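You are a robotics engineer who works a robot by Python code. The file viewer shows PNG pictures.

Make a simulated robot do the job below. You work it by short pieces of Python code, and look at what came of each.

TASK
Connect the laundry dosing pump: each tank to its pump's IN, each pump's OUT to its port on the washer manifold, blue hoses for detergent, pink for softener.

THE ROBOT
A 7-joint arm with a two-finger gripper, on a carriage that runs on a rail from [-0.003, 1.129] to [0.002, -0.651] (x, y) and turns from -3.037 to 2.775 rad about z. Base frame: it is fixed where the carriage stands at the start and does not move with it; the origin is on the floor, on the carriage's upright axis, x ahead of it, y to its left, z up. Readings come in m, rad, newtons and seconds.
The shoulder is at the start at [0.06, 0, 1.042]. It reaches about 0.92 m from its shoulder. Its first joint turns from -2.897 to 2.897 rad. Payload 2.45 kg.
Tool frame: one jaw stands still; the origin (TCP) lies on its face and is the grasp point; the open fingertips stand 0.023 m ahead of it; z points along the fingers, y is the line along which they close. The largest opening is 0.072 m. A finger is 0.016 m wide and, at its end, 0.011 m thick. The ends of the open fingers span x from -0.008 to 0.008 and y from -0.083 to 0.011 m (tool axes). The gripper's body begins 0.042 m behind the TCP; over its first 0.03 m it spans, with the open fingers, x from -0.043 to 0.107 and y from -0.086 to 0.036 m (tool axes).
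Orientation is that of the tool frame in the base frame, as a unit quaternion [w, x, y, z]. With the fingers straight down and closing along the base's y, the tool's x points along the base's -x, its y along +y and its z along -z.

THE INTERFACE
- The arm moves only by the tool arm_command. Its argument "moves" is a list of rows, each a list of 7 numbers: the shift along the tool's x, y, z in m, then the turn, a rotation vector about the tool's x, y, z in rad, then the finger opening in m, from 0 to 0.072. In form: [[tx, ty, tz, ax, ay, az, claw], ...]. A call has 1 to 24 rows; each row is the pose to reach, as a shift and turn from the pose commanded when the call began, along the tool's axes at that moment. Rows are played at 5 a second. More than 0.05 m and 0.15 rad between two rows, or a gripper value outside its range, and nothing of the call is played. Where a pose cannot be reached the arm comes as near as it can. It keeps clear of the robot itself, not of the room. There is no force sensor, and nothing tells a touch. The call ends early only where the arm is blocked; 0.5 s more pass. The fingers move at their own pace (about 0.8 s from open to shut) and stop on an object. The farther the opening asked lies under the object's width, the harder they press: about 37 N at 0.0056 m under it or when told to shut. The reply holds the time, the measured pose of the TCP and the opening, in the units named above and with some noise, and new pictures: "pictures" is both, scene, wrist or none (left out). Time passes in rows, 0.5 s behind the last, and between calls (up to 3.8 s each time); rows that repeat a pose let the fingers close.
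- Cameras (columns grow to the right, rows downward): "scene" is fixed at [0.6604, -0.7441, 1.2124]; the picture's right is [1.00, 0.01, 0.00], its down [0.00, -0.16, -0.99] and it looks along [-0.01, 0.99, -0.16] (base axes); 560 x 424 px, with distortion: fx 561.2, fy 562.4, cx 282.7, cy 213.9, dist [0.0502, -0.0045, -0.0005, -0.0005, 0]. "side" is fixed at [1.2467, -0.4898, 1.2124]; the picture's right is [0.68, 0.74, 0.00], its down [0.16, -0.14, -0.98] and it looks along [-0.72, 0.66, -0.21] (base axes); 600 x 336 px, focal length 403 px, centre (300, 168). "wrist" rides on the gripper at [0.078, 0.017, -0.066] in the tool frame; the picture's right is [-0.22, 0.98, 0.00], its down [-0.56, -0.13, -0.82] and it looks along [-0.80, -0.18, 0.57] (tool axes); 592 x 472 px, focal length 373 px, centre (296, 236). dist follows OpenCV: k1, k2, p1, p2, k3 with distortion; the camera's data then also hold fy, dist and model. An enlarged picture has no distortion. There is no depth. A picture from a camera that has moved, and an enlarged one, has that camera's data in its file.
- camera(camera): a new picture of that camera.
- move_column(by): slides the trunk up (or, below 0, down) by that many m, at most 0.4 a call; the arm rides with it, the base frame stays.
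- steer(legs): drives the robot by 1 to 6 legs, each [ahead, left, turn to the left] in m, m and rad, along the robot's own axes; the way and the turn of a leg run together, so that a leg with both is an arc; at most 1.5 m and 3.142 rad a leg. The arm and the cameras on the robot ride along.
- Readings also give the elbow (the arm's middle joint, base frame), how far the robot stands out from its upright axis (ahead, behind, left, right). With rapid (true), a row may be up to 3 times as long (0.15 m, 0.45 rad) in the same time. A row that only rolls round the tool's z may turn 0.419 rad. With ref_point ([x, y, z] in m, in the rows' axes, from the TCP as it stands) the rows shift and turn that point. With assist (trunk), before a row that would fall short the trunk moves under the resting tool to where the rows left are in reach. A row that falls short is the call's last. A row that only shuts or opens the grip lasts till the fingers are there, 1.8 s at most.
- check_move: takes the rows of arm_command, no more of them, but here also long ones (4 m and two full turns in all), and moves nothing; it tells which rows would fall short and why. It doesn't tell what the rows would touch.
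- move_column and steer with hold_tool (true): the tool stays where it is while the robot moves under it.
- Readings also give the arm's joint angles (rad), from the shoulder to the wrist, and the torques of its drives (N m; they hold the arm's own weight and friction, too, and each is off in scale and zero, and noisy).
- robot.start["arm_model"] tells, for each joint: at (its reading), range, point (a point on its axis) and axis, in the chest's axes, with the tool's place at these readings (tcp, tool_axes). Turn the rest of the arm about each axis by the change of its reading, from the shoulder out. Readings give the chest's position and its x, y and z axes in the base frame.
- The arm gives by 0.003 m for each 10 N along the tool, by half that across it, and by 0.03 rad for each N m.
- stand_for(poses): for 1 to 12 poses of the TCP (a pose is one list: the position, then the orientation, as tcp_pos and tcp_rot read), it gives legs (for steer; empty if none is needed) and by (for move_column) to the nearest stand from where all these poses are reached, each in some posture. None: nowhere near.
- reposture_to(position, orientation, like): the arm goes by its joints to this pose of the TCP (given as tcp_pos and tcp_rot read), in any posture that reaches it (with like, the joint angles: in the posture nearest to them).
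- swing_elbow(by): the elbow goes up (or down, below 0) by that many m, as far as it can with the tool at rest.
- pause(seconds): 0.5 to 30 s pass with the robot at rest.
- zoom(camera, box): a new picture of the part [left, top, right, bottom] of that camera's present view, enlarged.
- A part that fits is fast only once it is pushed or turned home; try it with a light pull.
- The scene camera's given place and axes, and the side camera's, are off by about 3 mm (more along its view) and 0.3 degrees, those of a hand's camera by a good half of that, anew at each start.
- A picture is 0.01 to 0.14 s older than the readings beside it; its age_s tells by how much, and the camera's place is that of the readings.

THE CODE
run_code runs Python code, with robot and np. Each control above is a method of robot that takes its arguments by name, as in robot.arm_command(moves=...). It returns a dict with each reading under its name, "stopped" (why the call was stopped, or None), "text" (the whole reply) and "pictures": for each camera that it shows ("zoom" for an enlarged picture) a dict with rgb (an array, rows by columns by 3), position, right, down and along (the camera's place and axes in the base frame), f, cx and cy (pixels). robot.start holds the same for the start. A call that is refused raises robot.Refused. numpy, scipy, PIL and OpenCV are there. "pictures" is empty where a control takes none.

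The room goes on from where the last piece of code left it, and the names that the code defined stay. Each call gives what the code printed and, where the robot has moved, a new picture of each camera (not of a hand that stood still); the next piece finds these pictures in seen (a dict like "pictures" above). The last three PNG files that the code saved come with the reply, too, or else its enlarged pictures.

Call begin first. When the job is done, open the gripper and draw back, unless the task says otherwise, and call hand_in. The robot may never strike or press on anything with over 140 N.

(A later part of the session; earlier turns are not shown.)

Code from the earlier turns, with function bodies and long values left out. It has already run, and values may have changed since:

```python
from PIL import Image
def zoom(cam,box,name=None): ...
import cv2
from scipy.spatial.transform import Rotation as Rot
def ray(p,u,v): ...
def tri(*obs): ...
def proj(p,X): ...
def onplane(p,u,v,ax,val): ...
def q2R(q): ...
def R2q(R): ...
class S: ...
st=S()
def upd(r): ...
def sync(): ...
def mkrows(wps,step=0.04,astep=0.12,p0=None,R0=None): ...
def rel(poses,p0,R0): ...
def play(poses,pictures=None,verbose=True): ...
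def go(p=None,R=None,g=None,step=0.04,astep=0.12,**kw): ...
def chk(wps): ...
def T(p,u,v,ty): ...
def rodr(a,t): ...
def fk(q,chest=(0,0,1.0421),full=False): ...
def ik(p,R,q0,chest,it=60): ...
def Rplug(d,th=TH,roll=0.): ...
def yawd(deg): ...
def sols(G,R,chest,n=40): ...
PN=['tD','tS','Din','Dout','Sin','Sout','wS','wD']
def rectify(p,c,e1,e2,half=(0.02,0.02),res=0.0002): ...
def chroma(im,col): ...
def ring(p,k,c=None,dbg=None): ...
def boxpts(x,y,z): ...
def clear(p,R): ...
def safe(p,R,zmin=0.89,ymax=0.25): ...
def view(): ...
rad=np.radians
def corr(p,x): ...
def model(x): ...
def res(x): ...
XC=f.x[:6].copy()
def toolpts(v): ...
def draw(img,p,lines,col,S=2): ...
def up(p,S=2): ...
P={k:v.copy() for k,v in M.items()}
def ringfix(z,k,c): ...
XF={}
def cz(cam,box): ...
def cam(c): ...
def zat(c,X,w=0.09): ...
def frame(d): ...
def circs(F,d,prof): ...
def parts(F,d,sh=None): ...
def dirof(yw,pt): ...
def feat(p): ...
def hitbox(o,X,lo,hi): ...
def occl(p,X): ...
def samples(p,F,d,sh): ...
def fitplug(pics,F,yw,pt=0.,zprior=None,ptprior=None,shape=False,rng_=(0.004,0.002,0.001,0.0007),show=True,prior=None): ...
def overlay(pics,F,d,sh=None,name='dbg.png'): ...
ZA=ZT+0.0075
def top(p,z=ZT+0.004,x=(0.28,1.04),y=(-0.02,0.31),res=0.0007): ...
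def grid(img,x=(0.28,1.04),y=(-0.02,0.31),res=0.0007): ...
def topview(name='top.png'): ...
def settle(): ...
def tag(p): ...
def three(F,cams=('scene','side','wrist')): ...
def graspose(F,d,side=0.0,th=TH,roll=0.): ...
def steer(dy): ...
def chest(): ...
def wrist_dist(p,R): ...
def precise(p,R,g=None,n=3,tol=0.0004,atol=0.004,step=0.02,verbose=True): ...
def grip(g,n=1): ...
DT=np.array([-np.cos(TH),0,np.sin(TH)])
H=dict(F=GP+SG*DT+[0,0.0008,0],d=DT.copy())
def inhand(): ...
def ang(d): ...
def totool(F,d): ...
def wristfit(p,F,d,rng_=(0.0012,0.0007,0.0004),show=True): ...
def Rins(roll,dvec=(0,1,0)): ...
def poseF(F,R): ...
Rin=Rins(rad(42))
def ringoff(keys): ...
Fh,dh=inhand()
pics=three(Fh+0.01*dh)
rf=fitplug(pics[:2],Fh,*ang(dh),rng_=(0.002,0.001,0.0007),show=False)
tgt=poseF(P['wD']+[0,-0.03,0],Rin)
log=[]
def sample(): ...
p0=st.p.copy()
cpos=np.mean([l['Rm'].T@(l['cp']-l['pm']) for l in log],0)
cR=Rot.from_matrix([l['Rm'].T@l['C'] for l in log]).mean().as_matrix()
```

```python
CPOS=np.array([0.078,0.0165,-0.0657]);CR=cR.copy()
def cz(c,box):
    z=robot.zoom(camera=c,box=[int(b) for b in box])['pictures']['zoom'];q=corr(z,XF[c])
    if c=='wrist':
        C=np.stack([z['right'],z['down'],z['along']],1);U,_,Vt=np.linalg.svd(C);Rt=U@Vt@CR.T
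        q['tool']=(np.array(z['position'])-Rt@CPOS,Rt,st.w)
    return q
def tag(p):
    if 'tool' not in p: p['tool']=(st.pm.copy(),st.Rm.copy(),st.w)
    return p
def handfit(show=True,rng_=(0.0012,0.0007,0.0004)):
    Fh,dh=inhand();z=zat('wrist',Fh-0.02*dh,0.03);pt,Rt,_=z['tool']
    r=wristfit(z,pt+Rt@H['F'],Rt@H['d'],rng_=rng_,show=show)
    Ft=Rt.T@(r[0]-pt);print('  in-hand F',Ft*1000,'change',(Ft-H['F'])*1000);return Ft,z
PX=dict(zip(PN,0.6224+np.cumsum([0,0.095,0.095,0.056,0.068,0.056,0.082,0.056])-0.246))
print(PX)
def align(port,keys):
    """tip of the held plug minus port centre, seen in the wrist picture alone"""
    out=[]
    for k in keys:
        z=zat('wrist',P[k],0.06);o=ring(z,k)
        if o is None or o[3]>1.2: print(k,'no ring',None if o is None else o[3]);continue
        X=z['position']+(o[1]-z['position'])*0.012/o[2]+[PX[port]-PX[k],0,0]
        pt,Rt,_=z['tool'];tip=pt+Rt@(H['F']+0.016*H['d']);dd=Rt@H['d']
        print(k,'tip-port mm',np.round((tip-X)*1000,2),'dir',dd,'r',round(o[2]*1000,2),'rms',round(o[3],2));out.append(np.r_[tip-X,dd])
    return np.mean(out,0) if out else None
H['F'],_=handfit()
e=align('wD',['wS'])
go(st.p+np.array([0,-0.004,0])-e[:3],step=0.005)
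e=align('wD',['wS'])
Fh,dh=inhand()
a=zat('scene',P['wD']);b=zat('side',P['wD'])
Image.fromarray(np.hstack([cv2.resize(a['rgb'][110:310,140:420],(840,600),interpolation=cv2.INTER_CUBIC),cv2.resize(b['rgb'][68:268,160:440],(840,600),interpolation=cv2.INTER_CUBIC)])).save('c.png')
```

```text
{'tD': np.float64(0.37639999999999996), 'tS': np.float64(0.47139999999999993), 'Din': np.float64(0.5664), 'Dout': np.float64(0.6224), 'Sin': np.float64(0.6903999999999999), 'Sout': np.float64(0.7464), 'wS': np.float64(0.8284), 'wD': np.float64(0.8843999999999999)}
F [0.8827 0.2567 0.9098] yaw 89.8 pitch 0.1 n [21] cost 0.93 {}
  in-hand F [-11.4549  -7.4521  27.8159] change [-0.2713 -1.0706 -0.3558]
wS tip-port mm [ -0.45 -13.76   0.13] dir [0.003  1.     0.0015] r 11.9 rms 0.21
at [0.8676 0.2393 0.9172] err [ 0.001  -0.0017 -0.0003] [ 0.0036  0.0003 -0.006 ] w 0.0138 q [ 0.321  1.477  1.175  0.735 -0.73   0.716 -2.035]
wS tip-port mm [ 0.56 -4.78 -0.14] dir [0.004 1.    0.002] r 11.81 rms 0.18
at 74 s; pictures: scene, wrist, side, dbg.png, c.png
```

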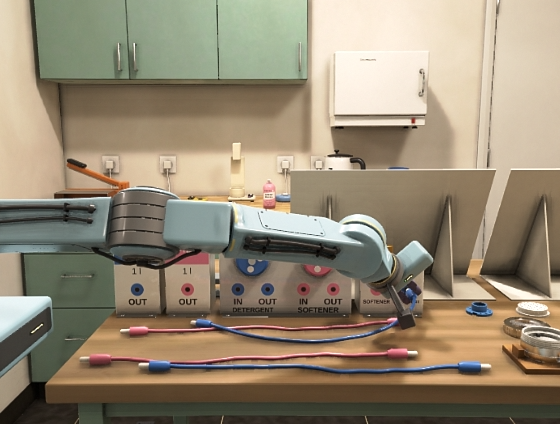

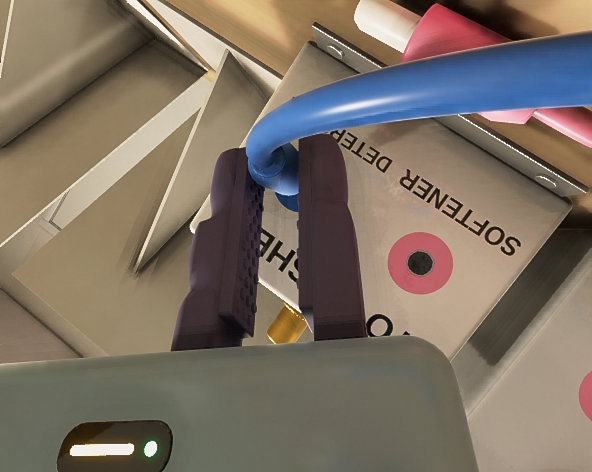

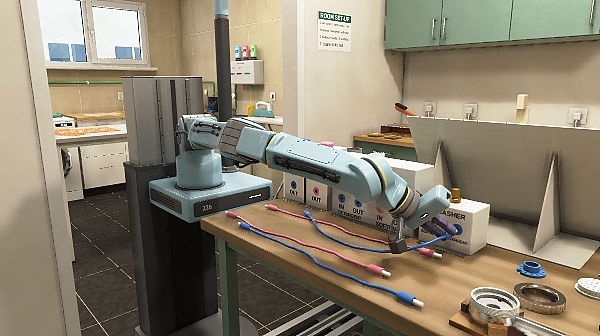

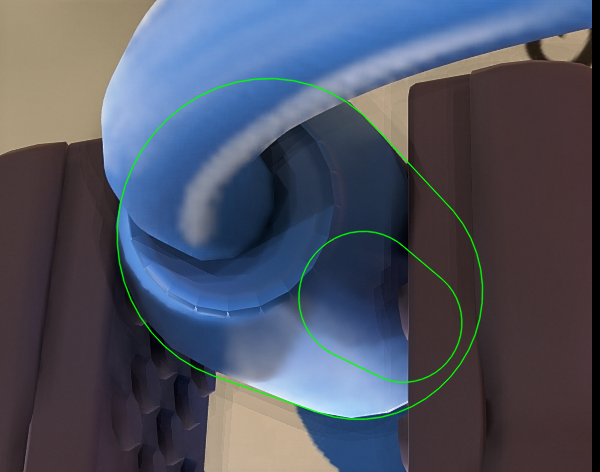

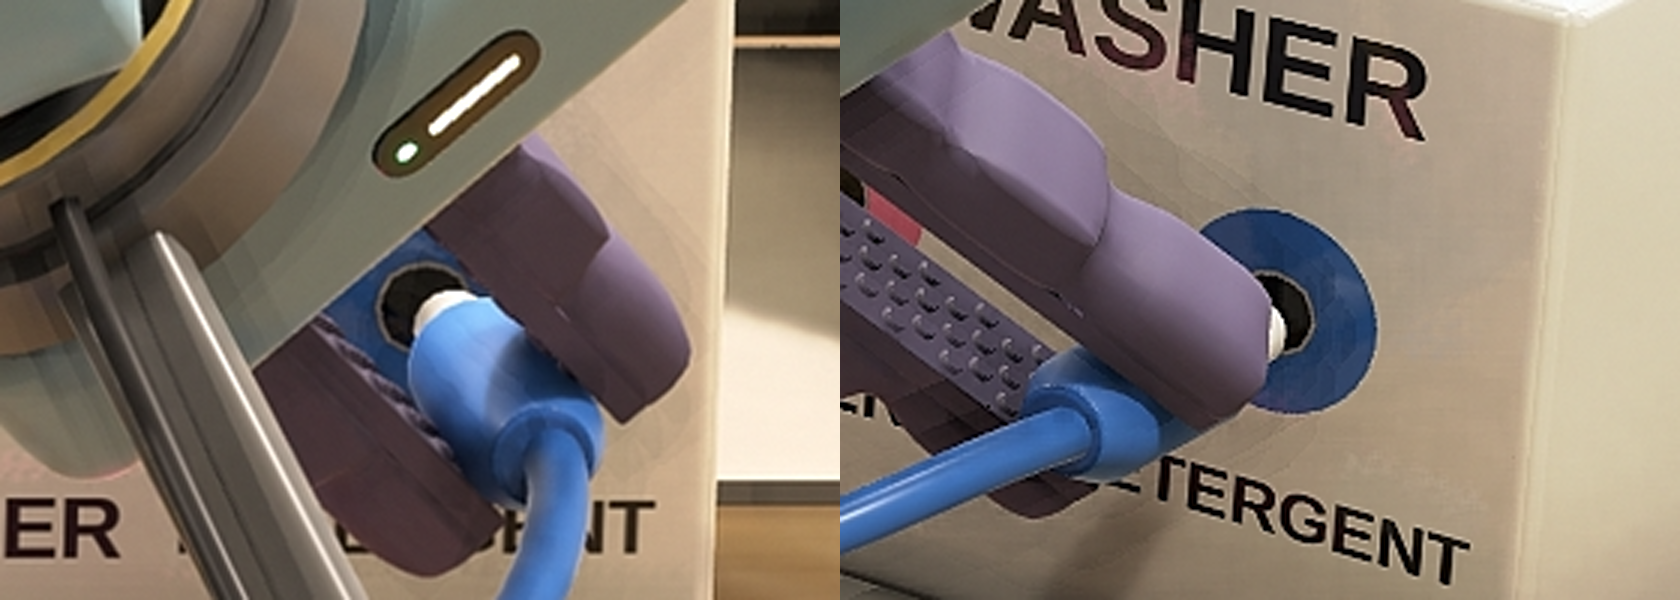

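```python
def close_look(port,name='c.png'):
    ims=[]
    for c in ('scene','side'):
        z=zat(c,P[port]);u,v=proj(z,P[port])[0];u=int(round(u));v=int(round(v))
        im=np.pad(z['rgb'],((200,200),(200,200),(0,0)))[v+200-75:v+200+75,u+200-100:u+200+100]
        ims.append(cv2.resize(im,(800,600),interpolation=cv2.INTER_CUBIC))
    Image.fromarray(np.hstack(ims)).save(name)
go(st.p+[-0.001,0.0035,0.0003],step=0.005)
e=align('wD',['wS']);close_look('wD')
tq0=np.array(st.r['joint torques']);print(tq0)
```

```text
at [0.8655 0.2431 0.9182] err [-0.0001 -0.0014  0.0004] [ 0.0036  0.0003 -0.006 ] w 0.0138 q [ 0.323  1.47   1.169  0.754 -0.73   0.702 -2.018]
wS tip-port mm [-1.19 -1.4   0.7 ] dir [0.0037 1.     0.0033] r 11.91 rms 0.18
[  2.1  -29.49   6.45  -2.46   0.42  -0.66  -0.25]
at 75 s; pictures: scene, wrist, side, c.png
```

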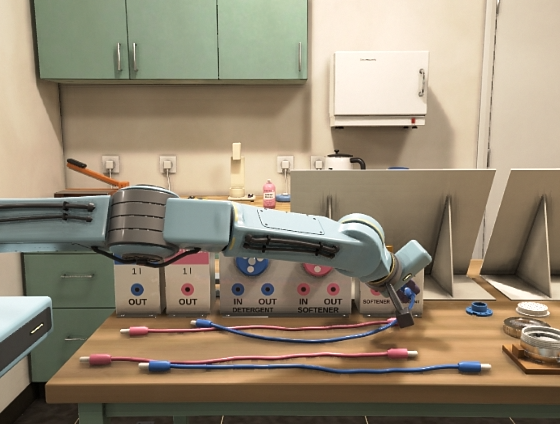

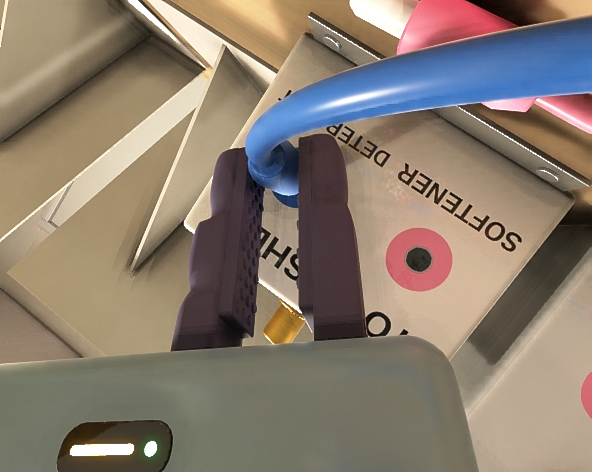

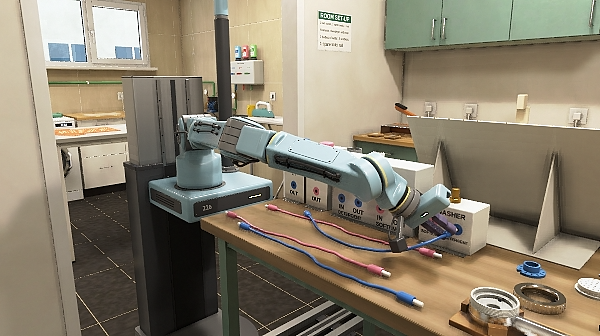

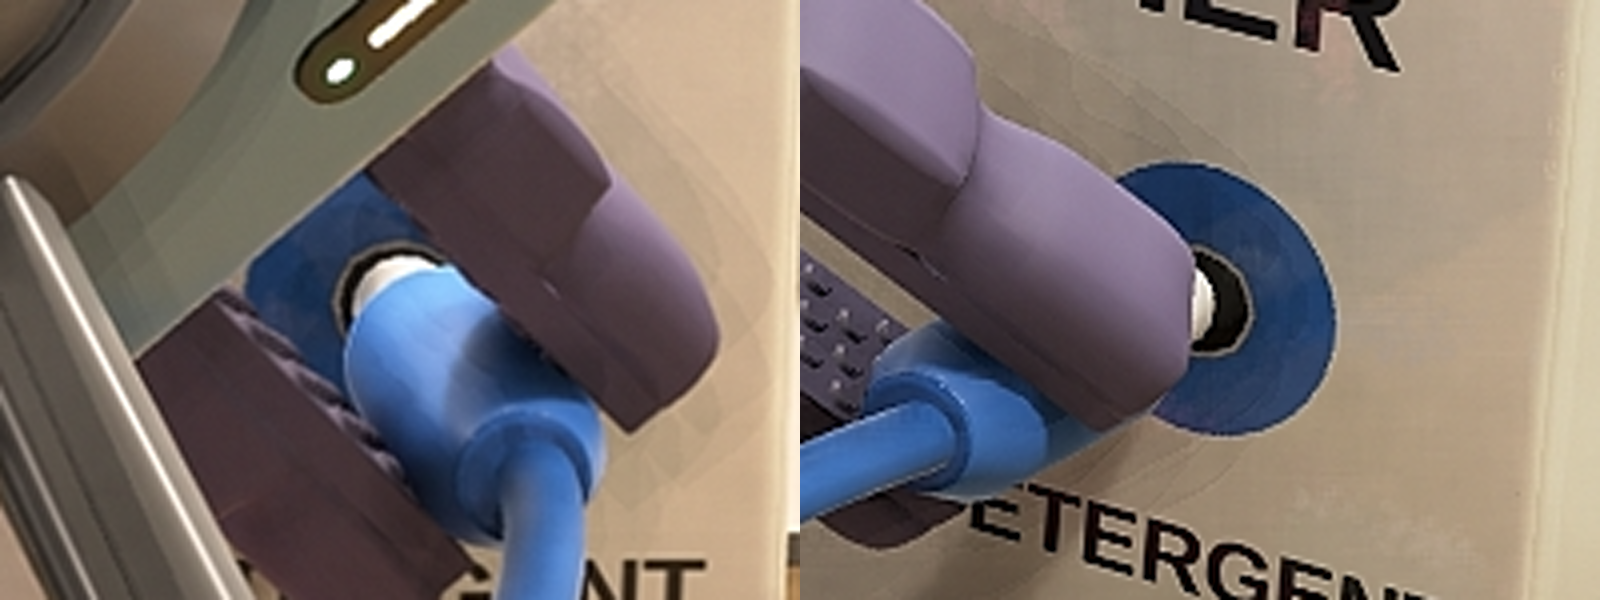

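```python
def force(tq0):
    pp,RR,pts,axs=fk(st.q,chest(),True);Fp=pp+RR@H['F']
    J=np.cross(axs,Fp-pts);dt=np.array(st.r['joint torques'])-tq0
    wts=np.array([0.3,0.15,0.3,0.5,1,1,1])
    return np.linalg.lstsq(J*wts[:,None],dt*wts,rcond=None)[0],dt
def stepin(port,keys,dy,dx=0,dz=0):
    go(st.p+[dx,dy,dz],step=0.003,verbose=False)
    f_,dt=force(tq0);print('dy',dy,'read-cmd',np.round((st.pm-st.p)*1000,1),'F',np.round(f_,1),'dtq',dt,'w',st.w)
    return align(port,keys)
e=stepin('wD',['wS'],0.004,0.0005,-0.0005)
e=stepin('wD',['wS'],0.004)
close_look('wD')
```

```text
dy 0.004 read-cmd [-0.5 -2.2 -0.8] F [-1.1  0.4 -0.2] dtq [-0.27  0.07  0.04  0.68 -0.02  0.13 -0.03] w 0.0138
wS tip-port mm [-0.58  2.01 -0.34] dir [0.0046 1.     0.003 ] r 11.91 rms 0.17
dy 0.004 read-cmd [ 0.7 -3.7 -0.1] F [3.1 3.  0.6] dtq [-2.36 -0.37  1.46  0.03  0.1  -0.21 -0.01] w 0.0138
wS tip-port mm [-0.56  4.81 -0.23] dir [ 0.0005  1.     -0.0031] r 11.86 rms 0.28
at 77 s; pictures: scene, wrist, side, c.png
```

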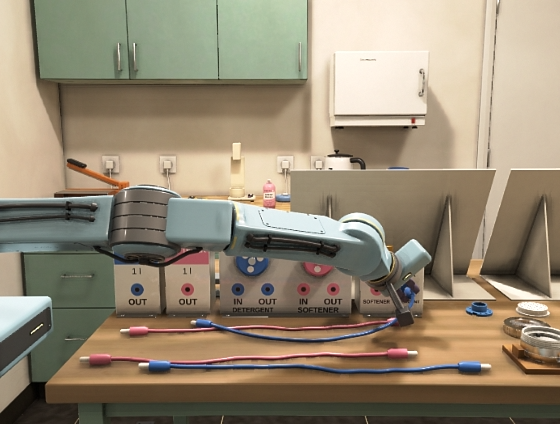

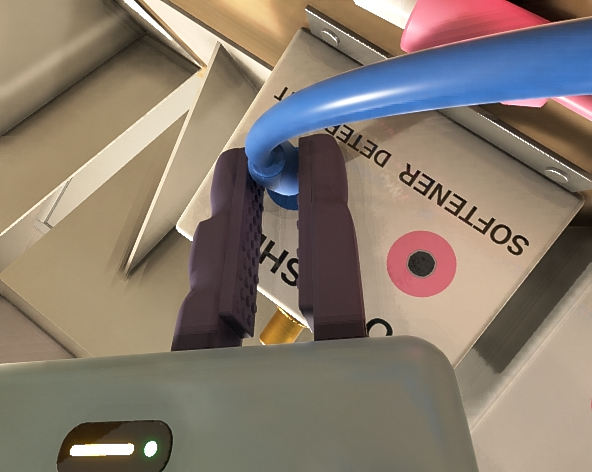

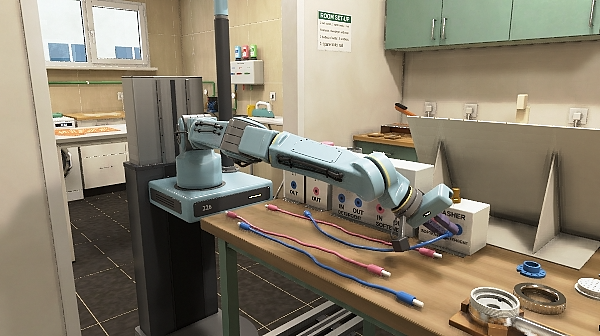

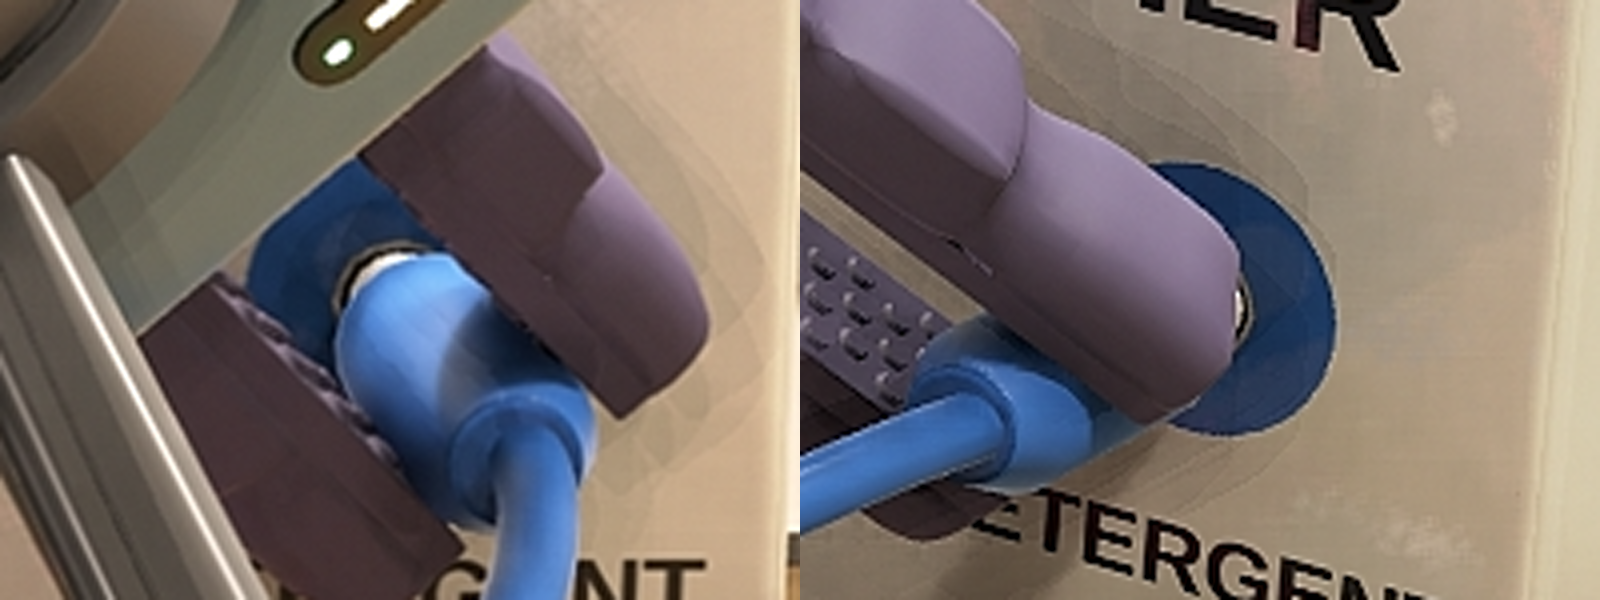

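```python
import inspect
LIM=[0.012]
def play(poses,pictures=None,verbose=True):
    i=0
    while i<len(poses):
        ch=[]
        for ps in poses[i:i+24]:
            if ch and np.linalg.norm(Rot.from_matrix(st.R.T@ps[1]).as_rotvec())>2.8: break
            ch.append(ps)
        i+=len(ch)
        r=robot.arm_command(moves=rel(ch,st.p,st.R)); upd(r)
        st.p,st.R,st.g=ch[-1][0].copy(),ch[-1][1].copy(),ch[-1][2]
        e=st.pm-st.p; ea=Rot.from_matrix(st.Rm@st.R.T).as_rotvec()
        if r['stopped'] or np.linalg.norm(e)>LIM[0] or 'out of reach' in r['text']:
            print('STOP/short:',r['stopped'],'\n',r['text'],'\nerr',e,ea)
            raise RuntimeError('stopped')
    if verbose: print('at',st.pm,'err',e,ea,'w',st.w,'q',st.q,'elbow',st.r['elbow'])
    return r
for dy in (0.004,0.004,0.003,0.002):
    e=stepin('wD',['wS'],dy)
close_look('wD')
```

```text
dy 0.004 read-cmd [ 1.  -3.3  0. ] F [2.6 2.3 2.6] dtq [-1.64 -1.53  1.59 -0.39  0.41 -0.38  0.01] w 0.0133
wS tip-port mm [-0.59  9.12 -0.29] dir [-0.0009  1.     -0.0041] r 11.83 rms 0.25
dy 0.004 read-cmd [-0.2 -5.1  0.6] F [2.2 5.5 2.3] dtq [-4.95 -2.16  2.03  0.64  0.48  0.03  0.  ] w 0.0136
wS tip-port mm [-0.65 10.93 -0.21] dir [ 0.004   1.     -0.0058] r 11.92 rms 0.2
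dy 0.003 read-cmd [-0.4 -7.7  0.8] F [3.4 8.9 1.2] dtq [-6.93 -1.63  2.41  2.5   0.69 -0.11  0.  ] w 0.0131
wS tip-port mm [-0.6  11.54 -0.23] dir [ 0.0079  0.9999 -0.0063] r 11.75 rms 0.25
dy 0.002 read-cmd [ 0.6 -8.8  0.9] F [ 6.1 11.5  2.9] dtq [-8.91 -2.55  3.88  2.22  0.98 -0.39  0.09] w 0.0131
wS tip-port mm [-0.58 12.42 -0.24] dir [ 0.0053  0.9999 -0.0093] r 11.85 rms 0.26
at 79 s; pictures: scene, wrist, side, c.png
```

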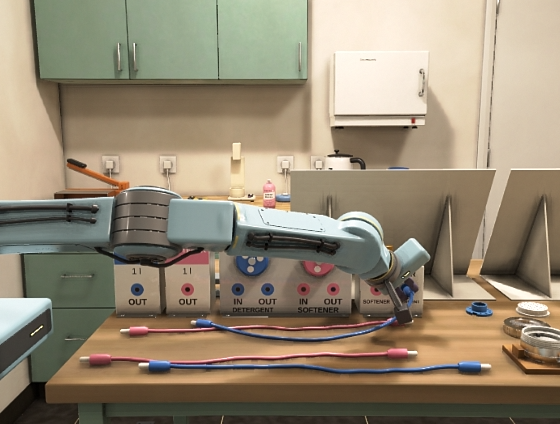

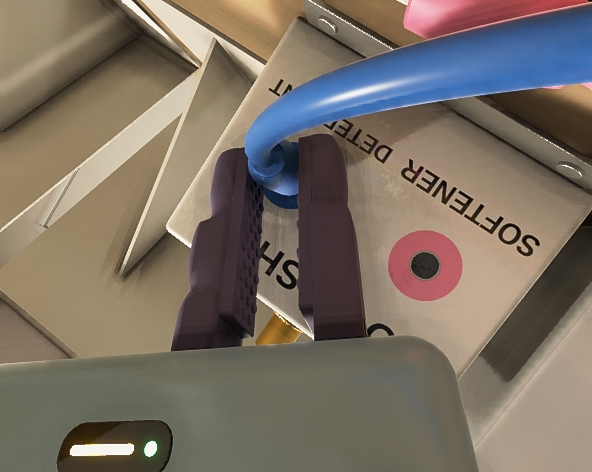

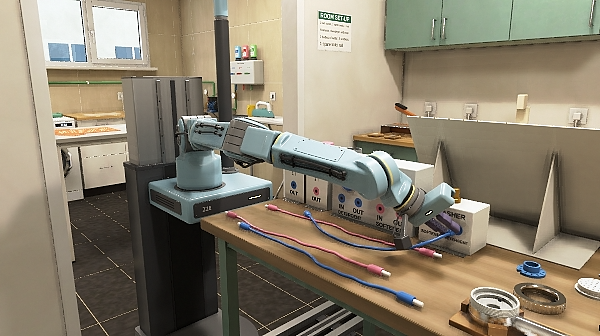

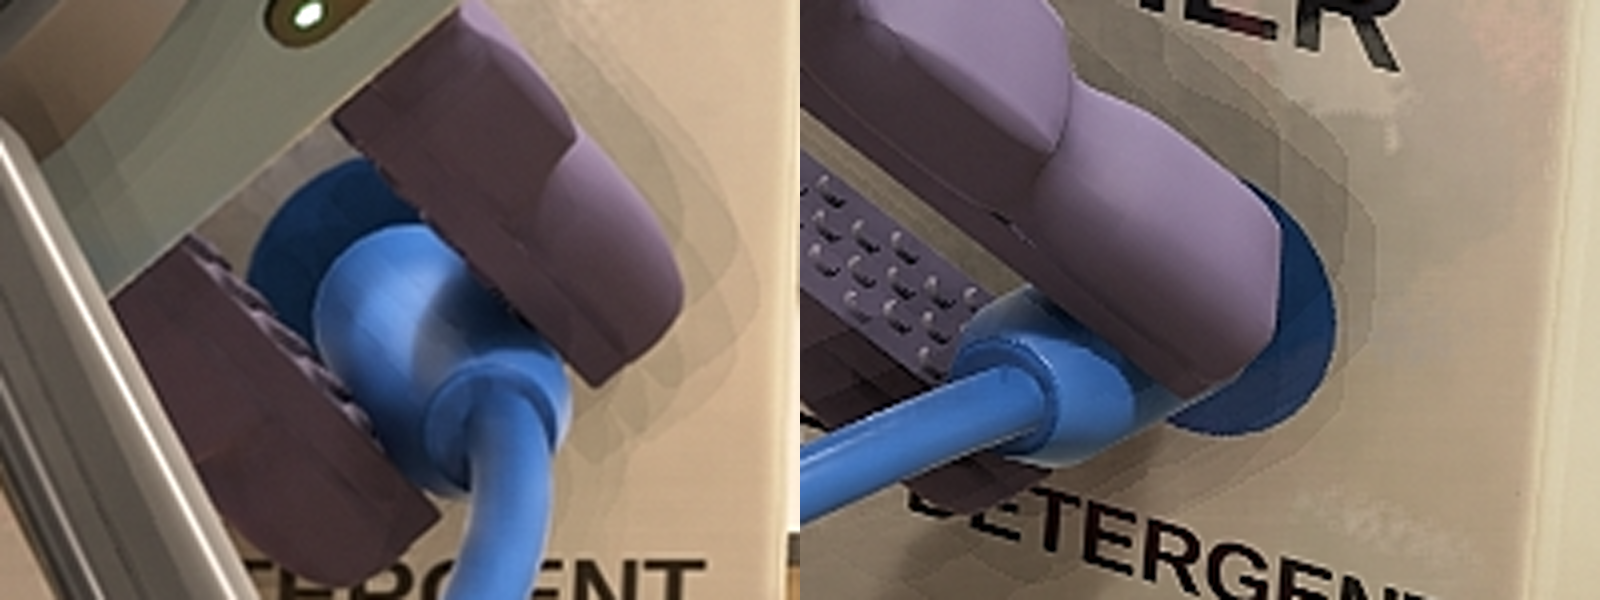

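```python
LIM[0]=0.025
for dy in (0.003,0.003,0.003):
    e=stepin('wD',['wS'],dy)
    if force(tq0)[0][1]>28: break
close_look('wD')
```

```text
dy 0.003 read-cmd [-0.1 -7.3 -0.3] F [4.8 9.4 0.8] dtq [-7.16 -0.94  2.39  2.2   0.76 -0.22  0.05] w 0.0131
wS tip-port mm [-0.57 16.86 -0.25] dir [ 0.0051  1.     -0.0057] r 11.71 rms 0.18
dy 0.003 read-cmd [ -0.1 -10.3  -0.3] F [ 7.3 14.2  0.6] dtq [-10.64  -1.58   3.29   3.7    1.03  -0.37   0.04] w 0.0131
wS tip-port mm [-0.55 16.84 -0.25] dir [ 0.0064  1.     -0.0063] r 11.71 rms 0.18
dy 0.003 read-cmd [ -0.1 -13.3  -0.2] F [ 8.1 17.5  2.7] dtq [-13.23  -2.97   4.84   4.34   1.49  -0.49   0.07] w 0.0131
wS tip-port mm [-0.51 16.86 -0.22] dir [ 0.0082  0.9999 -0.008 ] r 11.81 rms 0.19
at 80 s; pictures: scene, wrist, side, c.png
```

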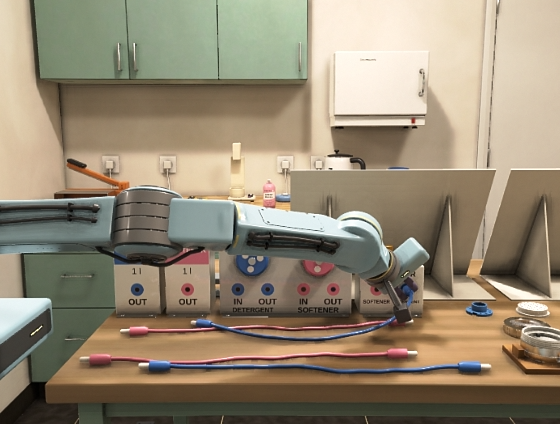

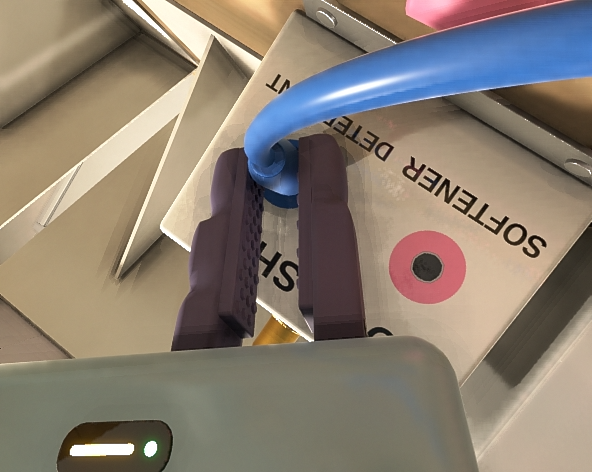

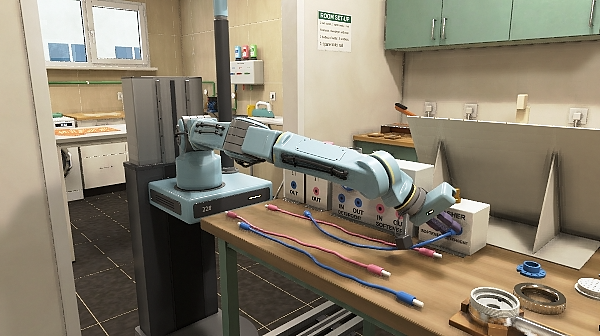

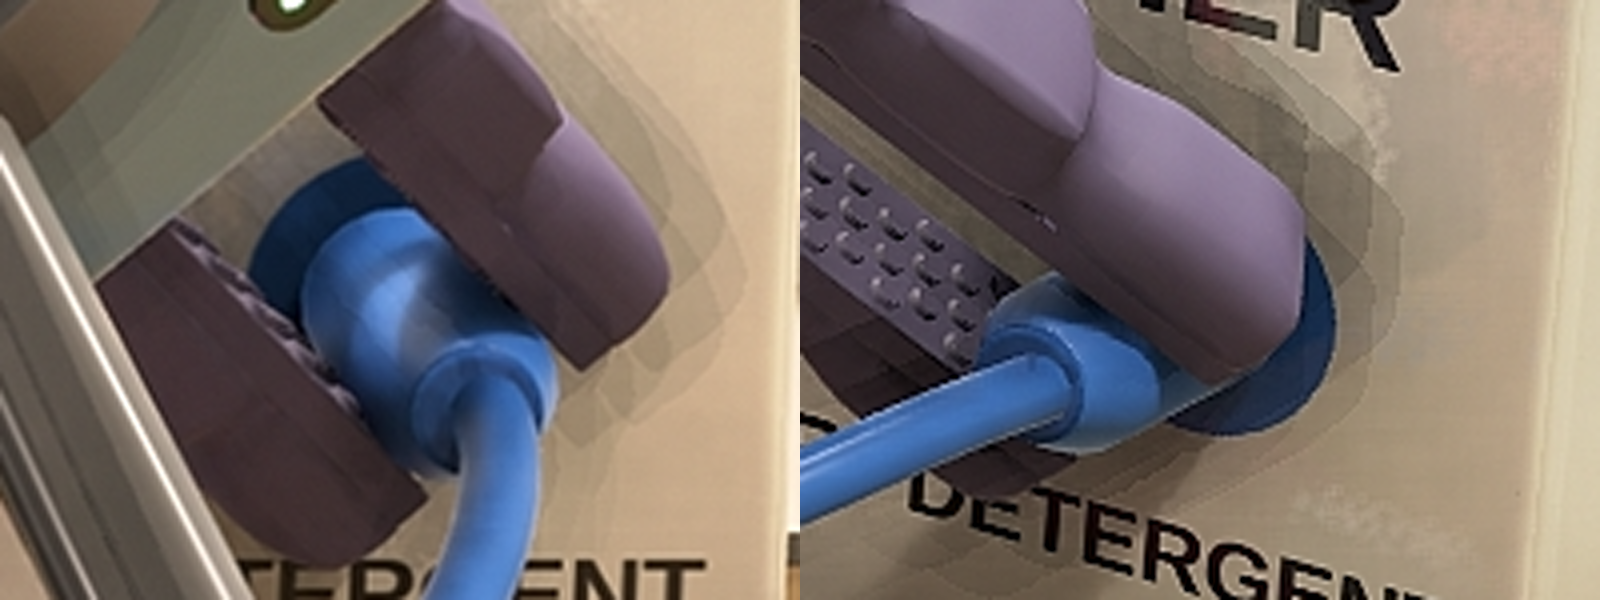

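```python
e=stepin('wD',['wS'],-0.0118)
e=stepin('wD',['wS'],-0.004)
e=stepin('wD',['wS'],0.0045)
```

```text
dy -0.0118 read-cmd [ 0.  -1.6 -0.4] F [0.1 2.2 0.3] dtq [-2.08  0.29  0.67  0.42  0.22  0.2   0.02] w 0.0137
wS tip-port mm [-0.61 16.95 -0.24] dir [ 0.0029  1.     -0.0038] r 12.01 rms 0.19
dy -0.004 read-cmd [ 0.1  2.3 -0.6] F [-1.8 -4.8 -0.4] dtq [ 3.38  1.15 -0.9  -1.69 -0.42  0.14 -0.11] w 0.0137
wS tip-port mm [-0.66 16.91 -0.19] dir [-0.001  1.     0.   ] r 11.91 rms 0.2
dy 0.0045 read-cmd [ 0.  -2.2 -0.5] F [-0.3 -1.5  1.4] dtq [ 1.4  -1.58  0.65 -0.4  -0.22 -0.23  0.05] w 0.0137
wS tip-port mm [-0.67 16.97 -0.17] dir [ 0.0013  1.     -0.0009] r 11.79 rms 0.24
at 83 s; pictures: scene, wrist, side, 274_zoom.png, 277_zoom.png, 280_zoom.png
```

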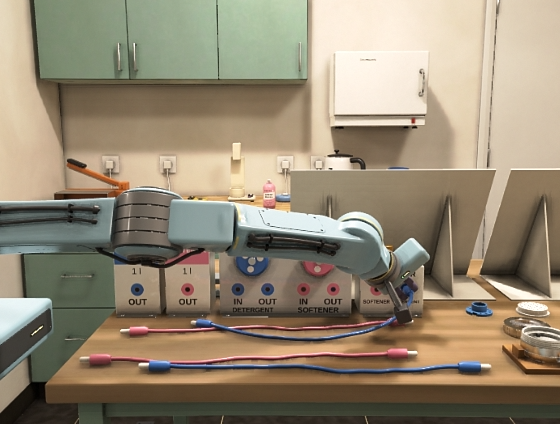

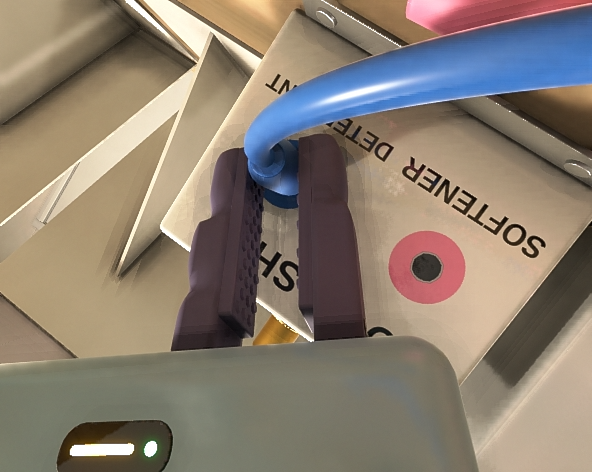

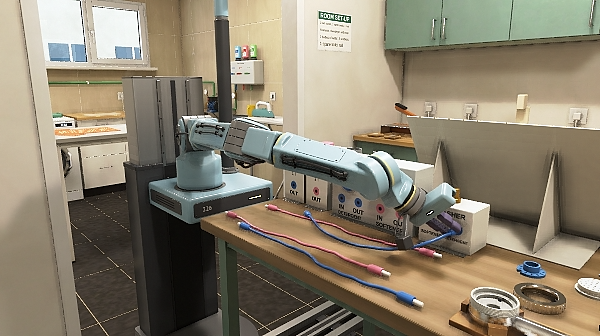

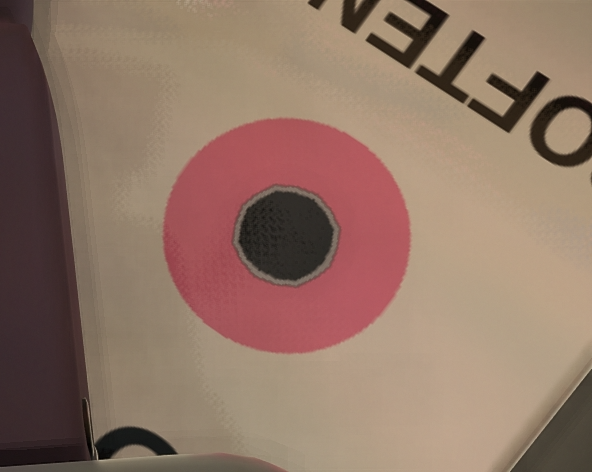

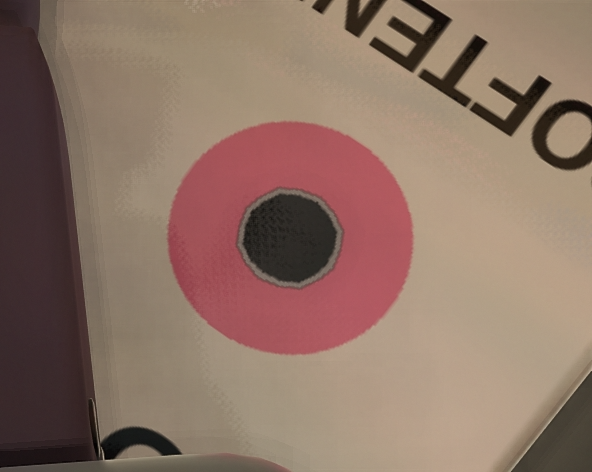

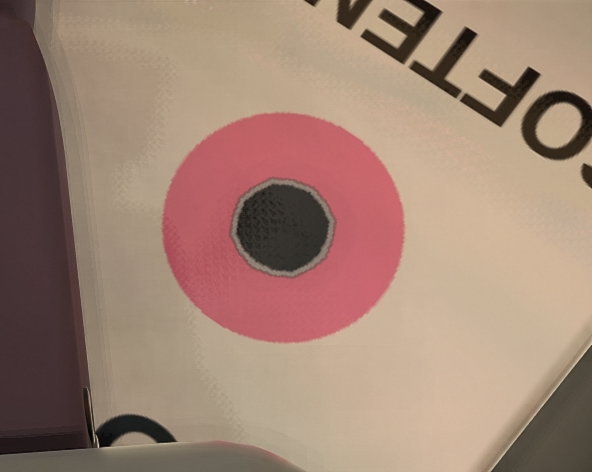

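```python
LIM[0]=0.012
def release():
    grip(0.027)
    p1=st.p+st.R[:,1]*0.003
    p2=p1-st.R[:,2]*0.03
    play(mkrows([(p1,st.R,0.027),(p2,st.R,0.027),(p2+[0,-0.03,0.06],st.R,0.027)],0.015))
release()
go([0.74,0.10,1.08],Rplug(yawd(90),rad(15),rad(10)))
go([0.62,0.08,1.12],Rplug(yawd(90),rad(10),0))
close_look('wD');topview()
```

```text
width 0.0276 tcp [0.8665 0.2592 0.9176]
at [0.8491 0.2142 0.9948] err [ 0.0015 -0.0014  0.0015] [ 0.0011  0.0046 -0.0008] w 0.0276 q [ 0.422  1.33   1.19   0.883 -0.749  0.764 -1.955] elbow [0.4395, 0.0165, 1.1287]
at [0.7427 0.0978 1.0785] err [ 0.0027 -0.0022 -0.0015] [-0.0023 -0.0019 -0.0049] w 0.0276 q [ 0.473  0.984  0.876  0.93  -0.901  1.492 -1.876] elbow [0.3868, 0.0132, 1.2507]
at [0.6202 0.0781 1.1197] err [ 0.0002 -0.0019 -0.0003] [-0.0004  0.0043 -0.001 ] w 0.0276 q [ 0.677  0.721  0.911  1.337 -0.848  1.567 -1.847] elbow [0.3021, -0.0081, 1.3371]
at 89 s; pictures: scene, wrist, side, c.png, top.png
```

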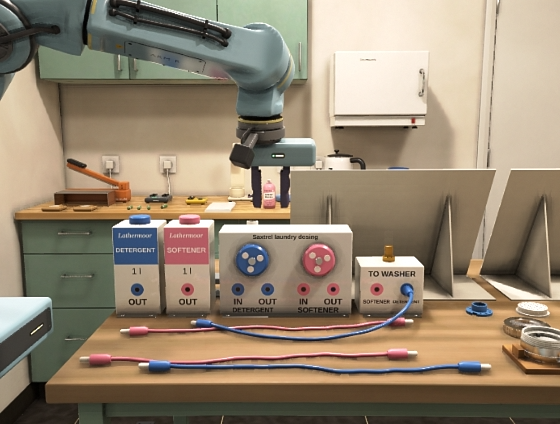

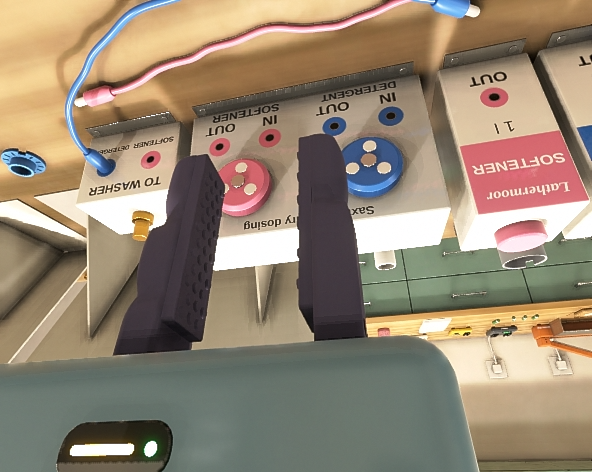

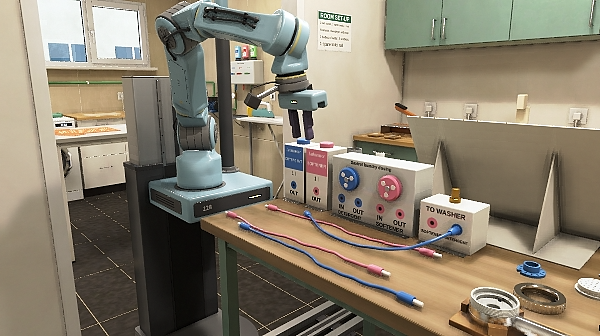

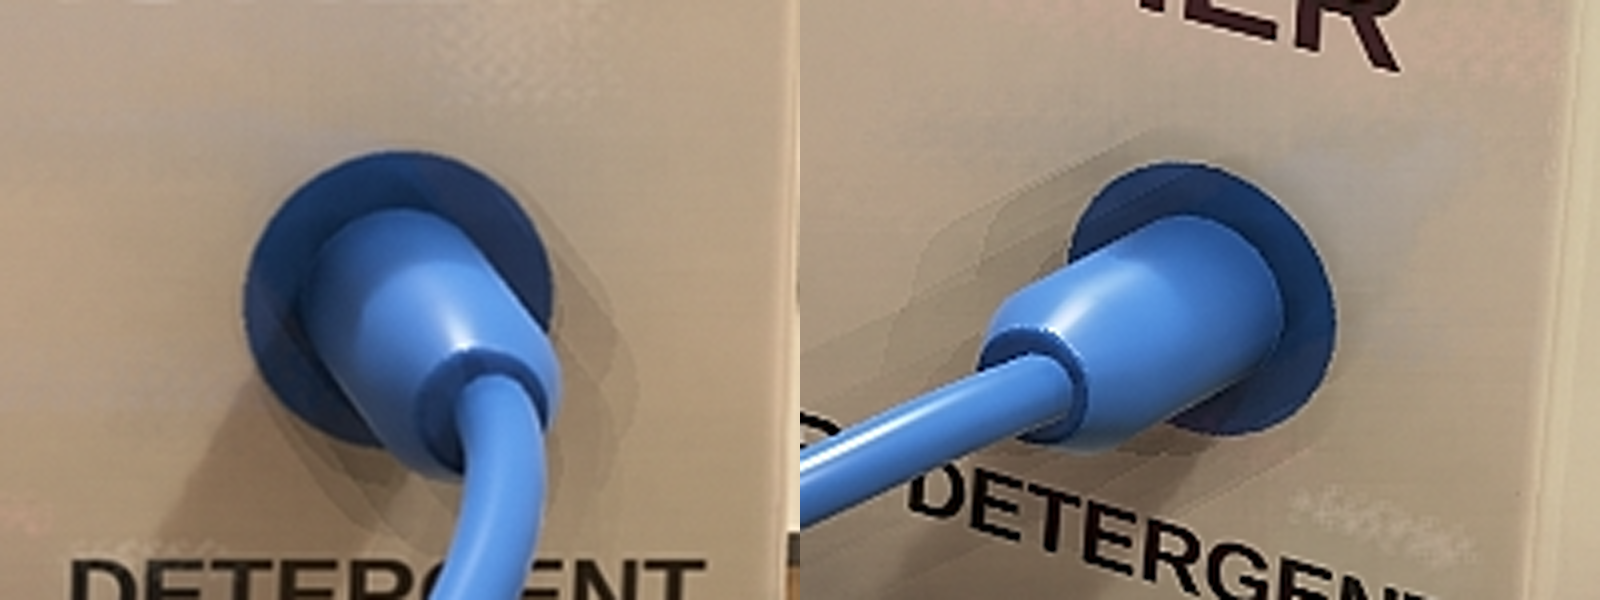

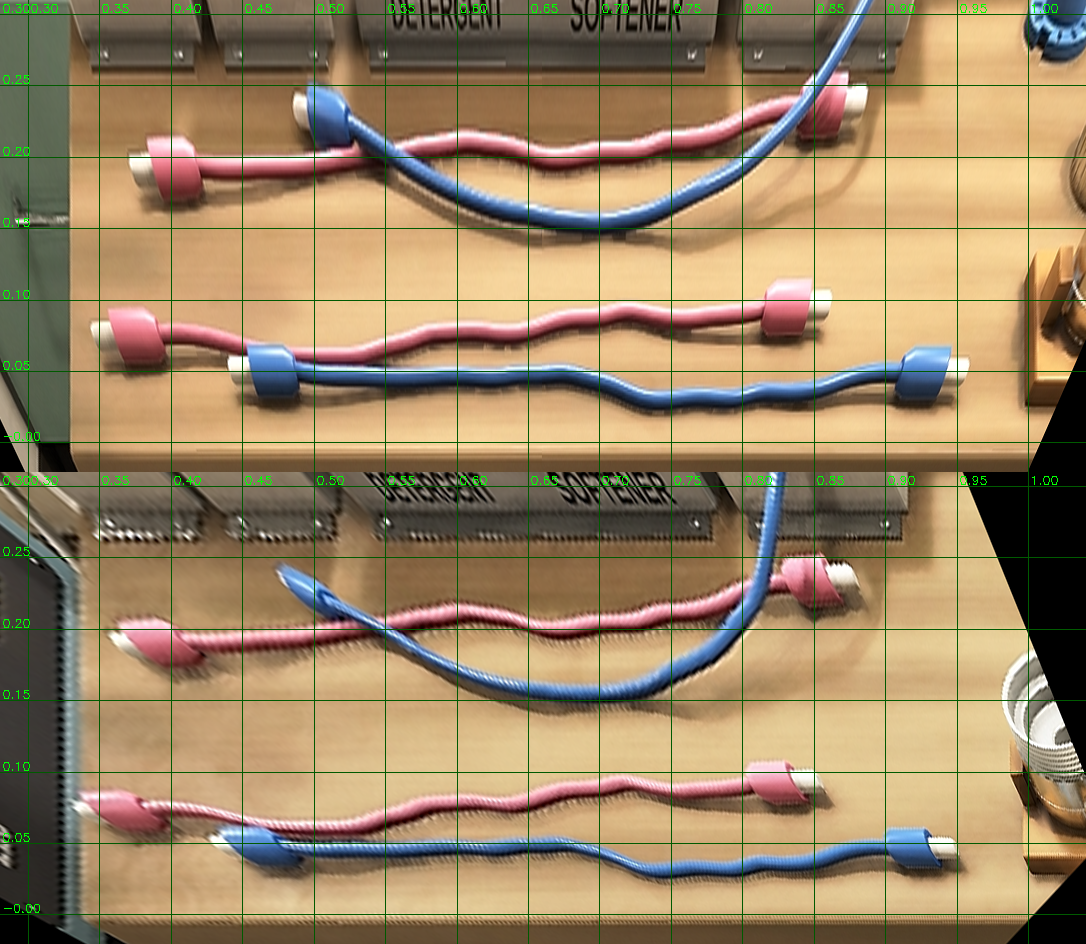

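```python
def locate(F0,yw,cams=('scene','side'),**kw):
    pics=[zat(c,F0,0.08 if c=='wrist' else 0.09) for c in cams]
    r=fitplug(pics,np.array(F0,float),rad(yw),rng_=(0.005,0.003,0.002,0.001,0.0007),**kw);return r[0],r[1]
F,d=locate([0.498,0.226,ZA],150,('scene','side','wrist'))
pg,Rg=graspose(F,d,0.003)
print(pg,clear(pg,Rg))
H=dict(F=np.array([-0.01145,-0.0072,0.0280]),d=DT.copy())
Rin=Rins(0);pin=poseF(P['Dout'],Rin)
chk([(pg+[0,-0.02,0.10],Rg,0.028),(pg,Rg,0.028),(pg+[0,0,0.06],Rg,0),(pin+[0,-0.06,0.01],Rin,0),(pin+[0,0.012,0],Rin,0)])
```

```text
F [0.5014 0.2195 0.8678] yaw 147.3 pitch -6.1 n [91, 56, 73] cost 0.58 {}
[0.5158 0.1978 0.8874] {'cam': (0.892, 0.1444), 'black': (0.9511, 0.2204), 'blue': (0.9135, 0.2695), 'fing': (0.8634, 0.2774), 'wrist': (0.9619, 0.2282)}
every row is in reach
at 89 s; pictures: scene, wrist, side, dbg.png
```

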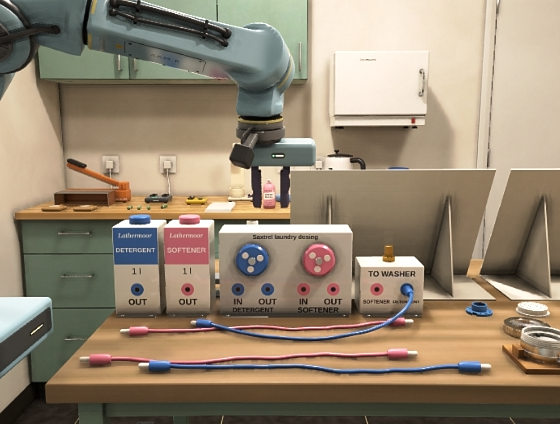

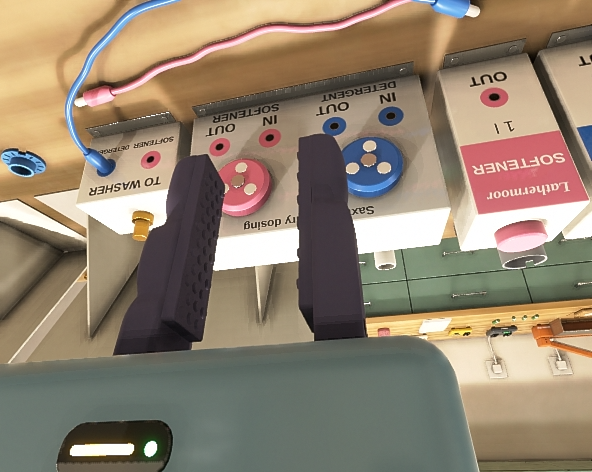

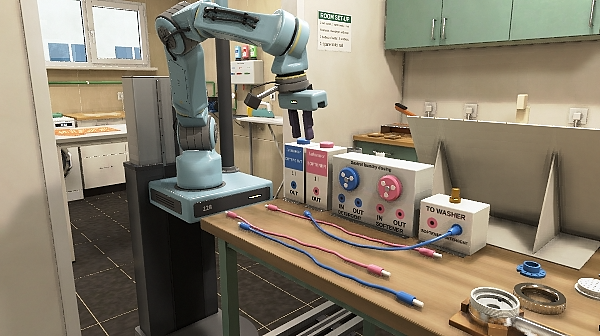

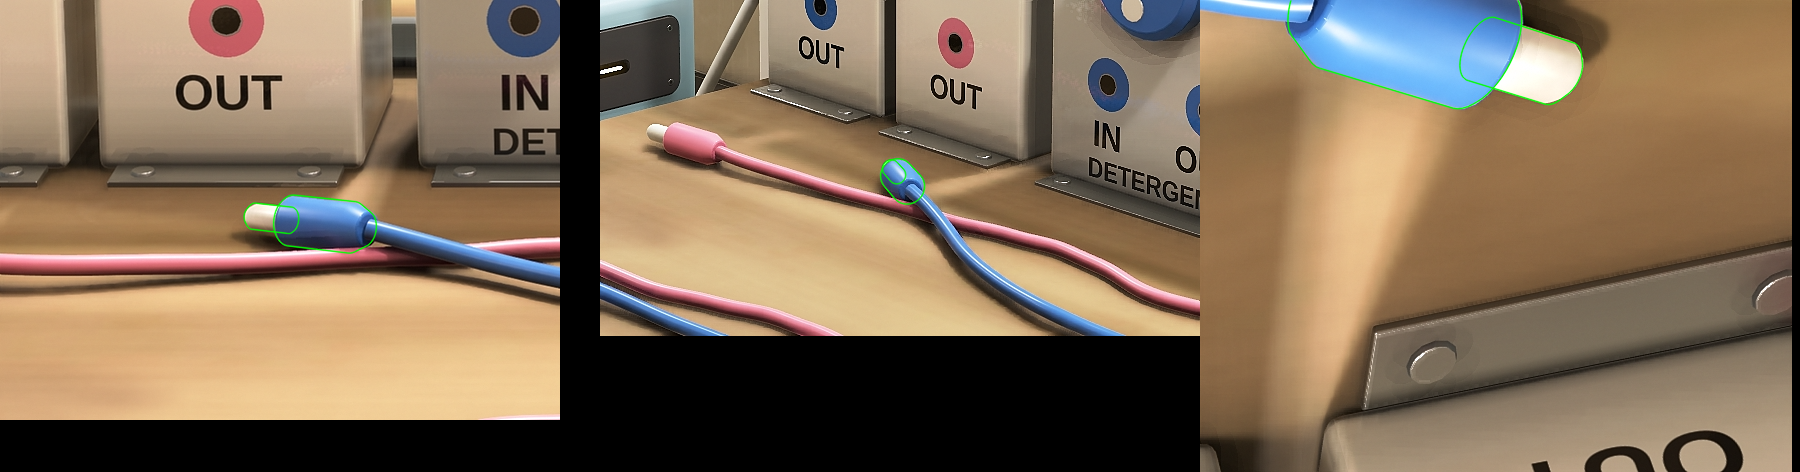

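```python
Rs=Rplug(yawd(100),rad(10))
tipc=np.array([0,0,0.023])
def tippose(X,R): return np.array(X)-R@tipc
ps=tippose([0.455,0.216,0.8635],Rs);print(clear(ps,Rs))
wp=[(ps+[0,-0.03,0.12],Rs,0.0),(ps+[0,0,0.02],Rs,0.0)]
chk(wp+[(ps,Rs,0),(ps+[0,-0.05,0],Rs,0)])
play(mkrows(wp))
go(ps,step=0.008)
z=zat('scene',[0.47,0.21,0.87]);z=zat('side',[0.47,0.21,0.87])
```

```text
{'cam': (0.9247, 0.129), 'black': (0.9419, 0.2485), 'blue': (0.9237, 0.2412), 'fing': (0.8621, 0.2382), 'wrist': (0.9867, 0.2447)}
every row is in reach
at [0.4582 0.2099 0.9055] err [ 0.0025 -0.0022 -0.0007] [-0.0026  0.0005 -0.0039] w 0.0002 q [ 0.515  0.716  0.777  2.203 -0.838  0.572 -1.129] elbow [0.3247, 0.0296, 1.3395]
at [0.4569 0.2105 0.8863] err [ 0.0012 -0.0016  0.0001] [-0.0026  0.0005 -0.0039] w 0.0002 q [ 0.475  0.745  0.723  2.21  -0.867  0.517 -1.084] elbow [0.3357, 0.032, 1.3297]
at 93 s; pictures: scene, wrist, side, 306_zoom.png, 308_zoom.png
```

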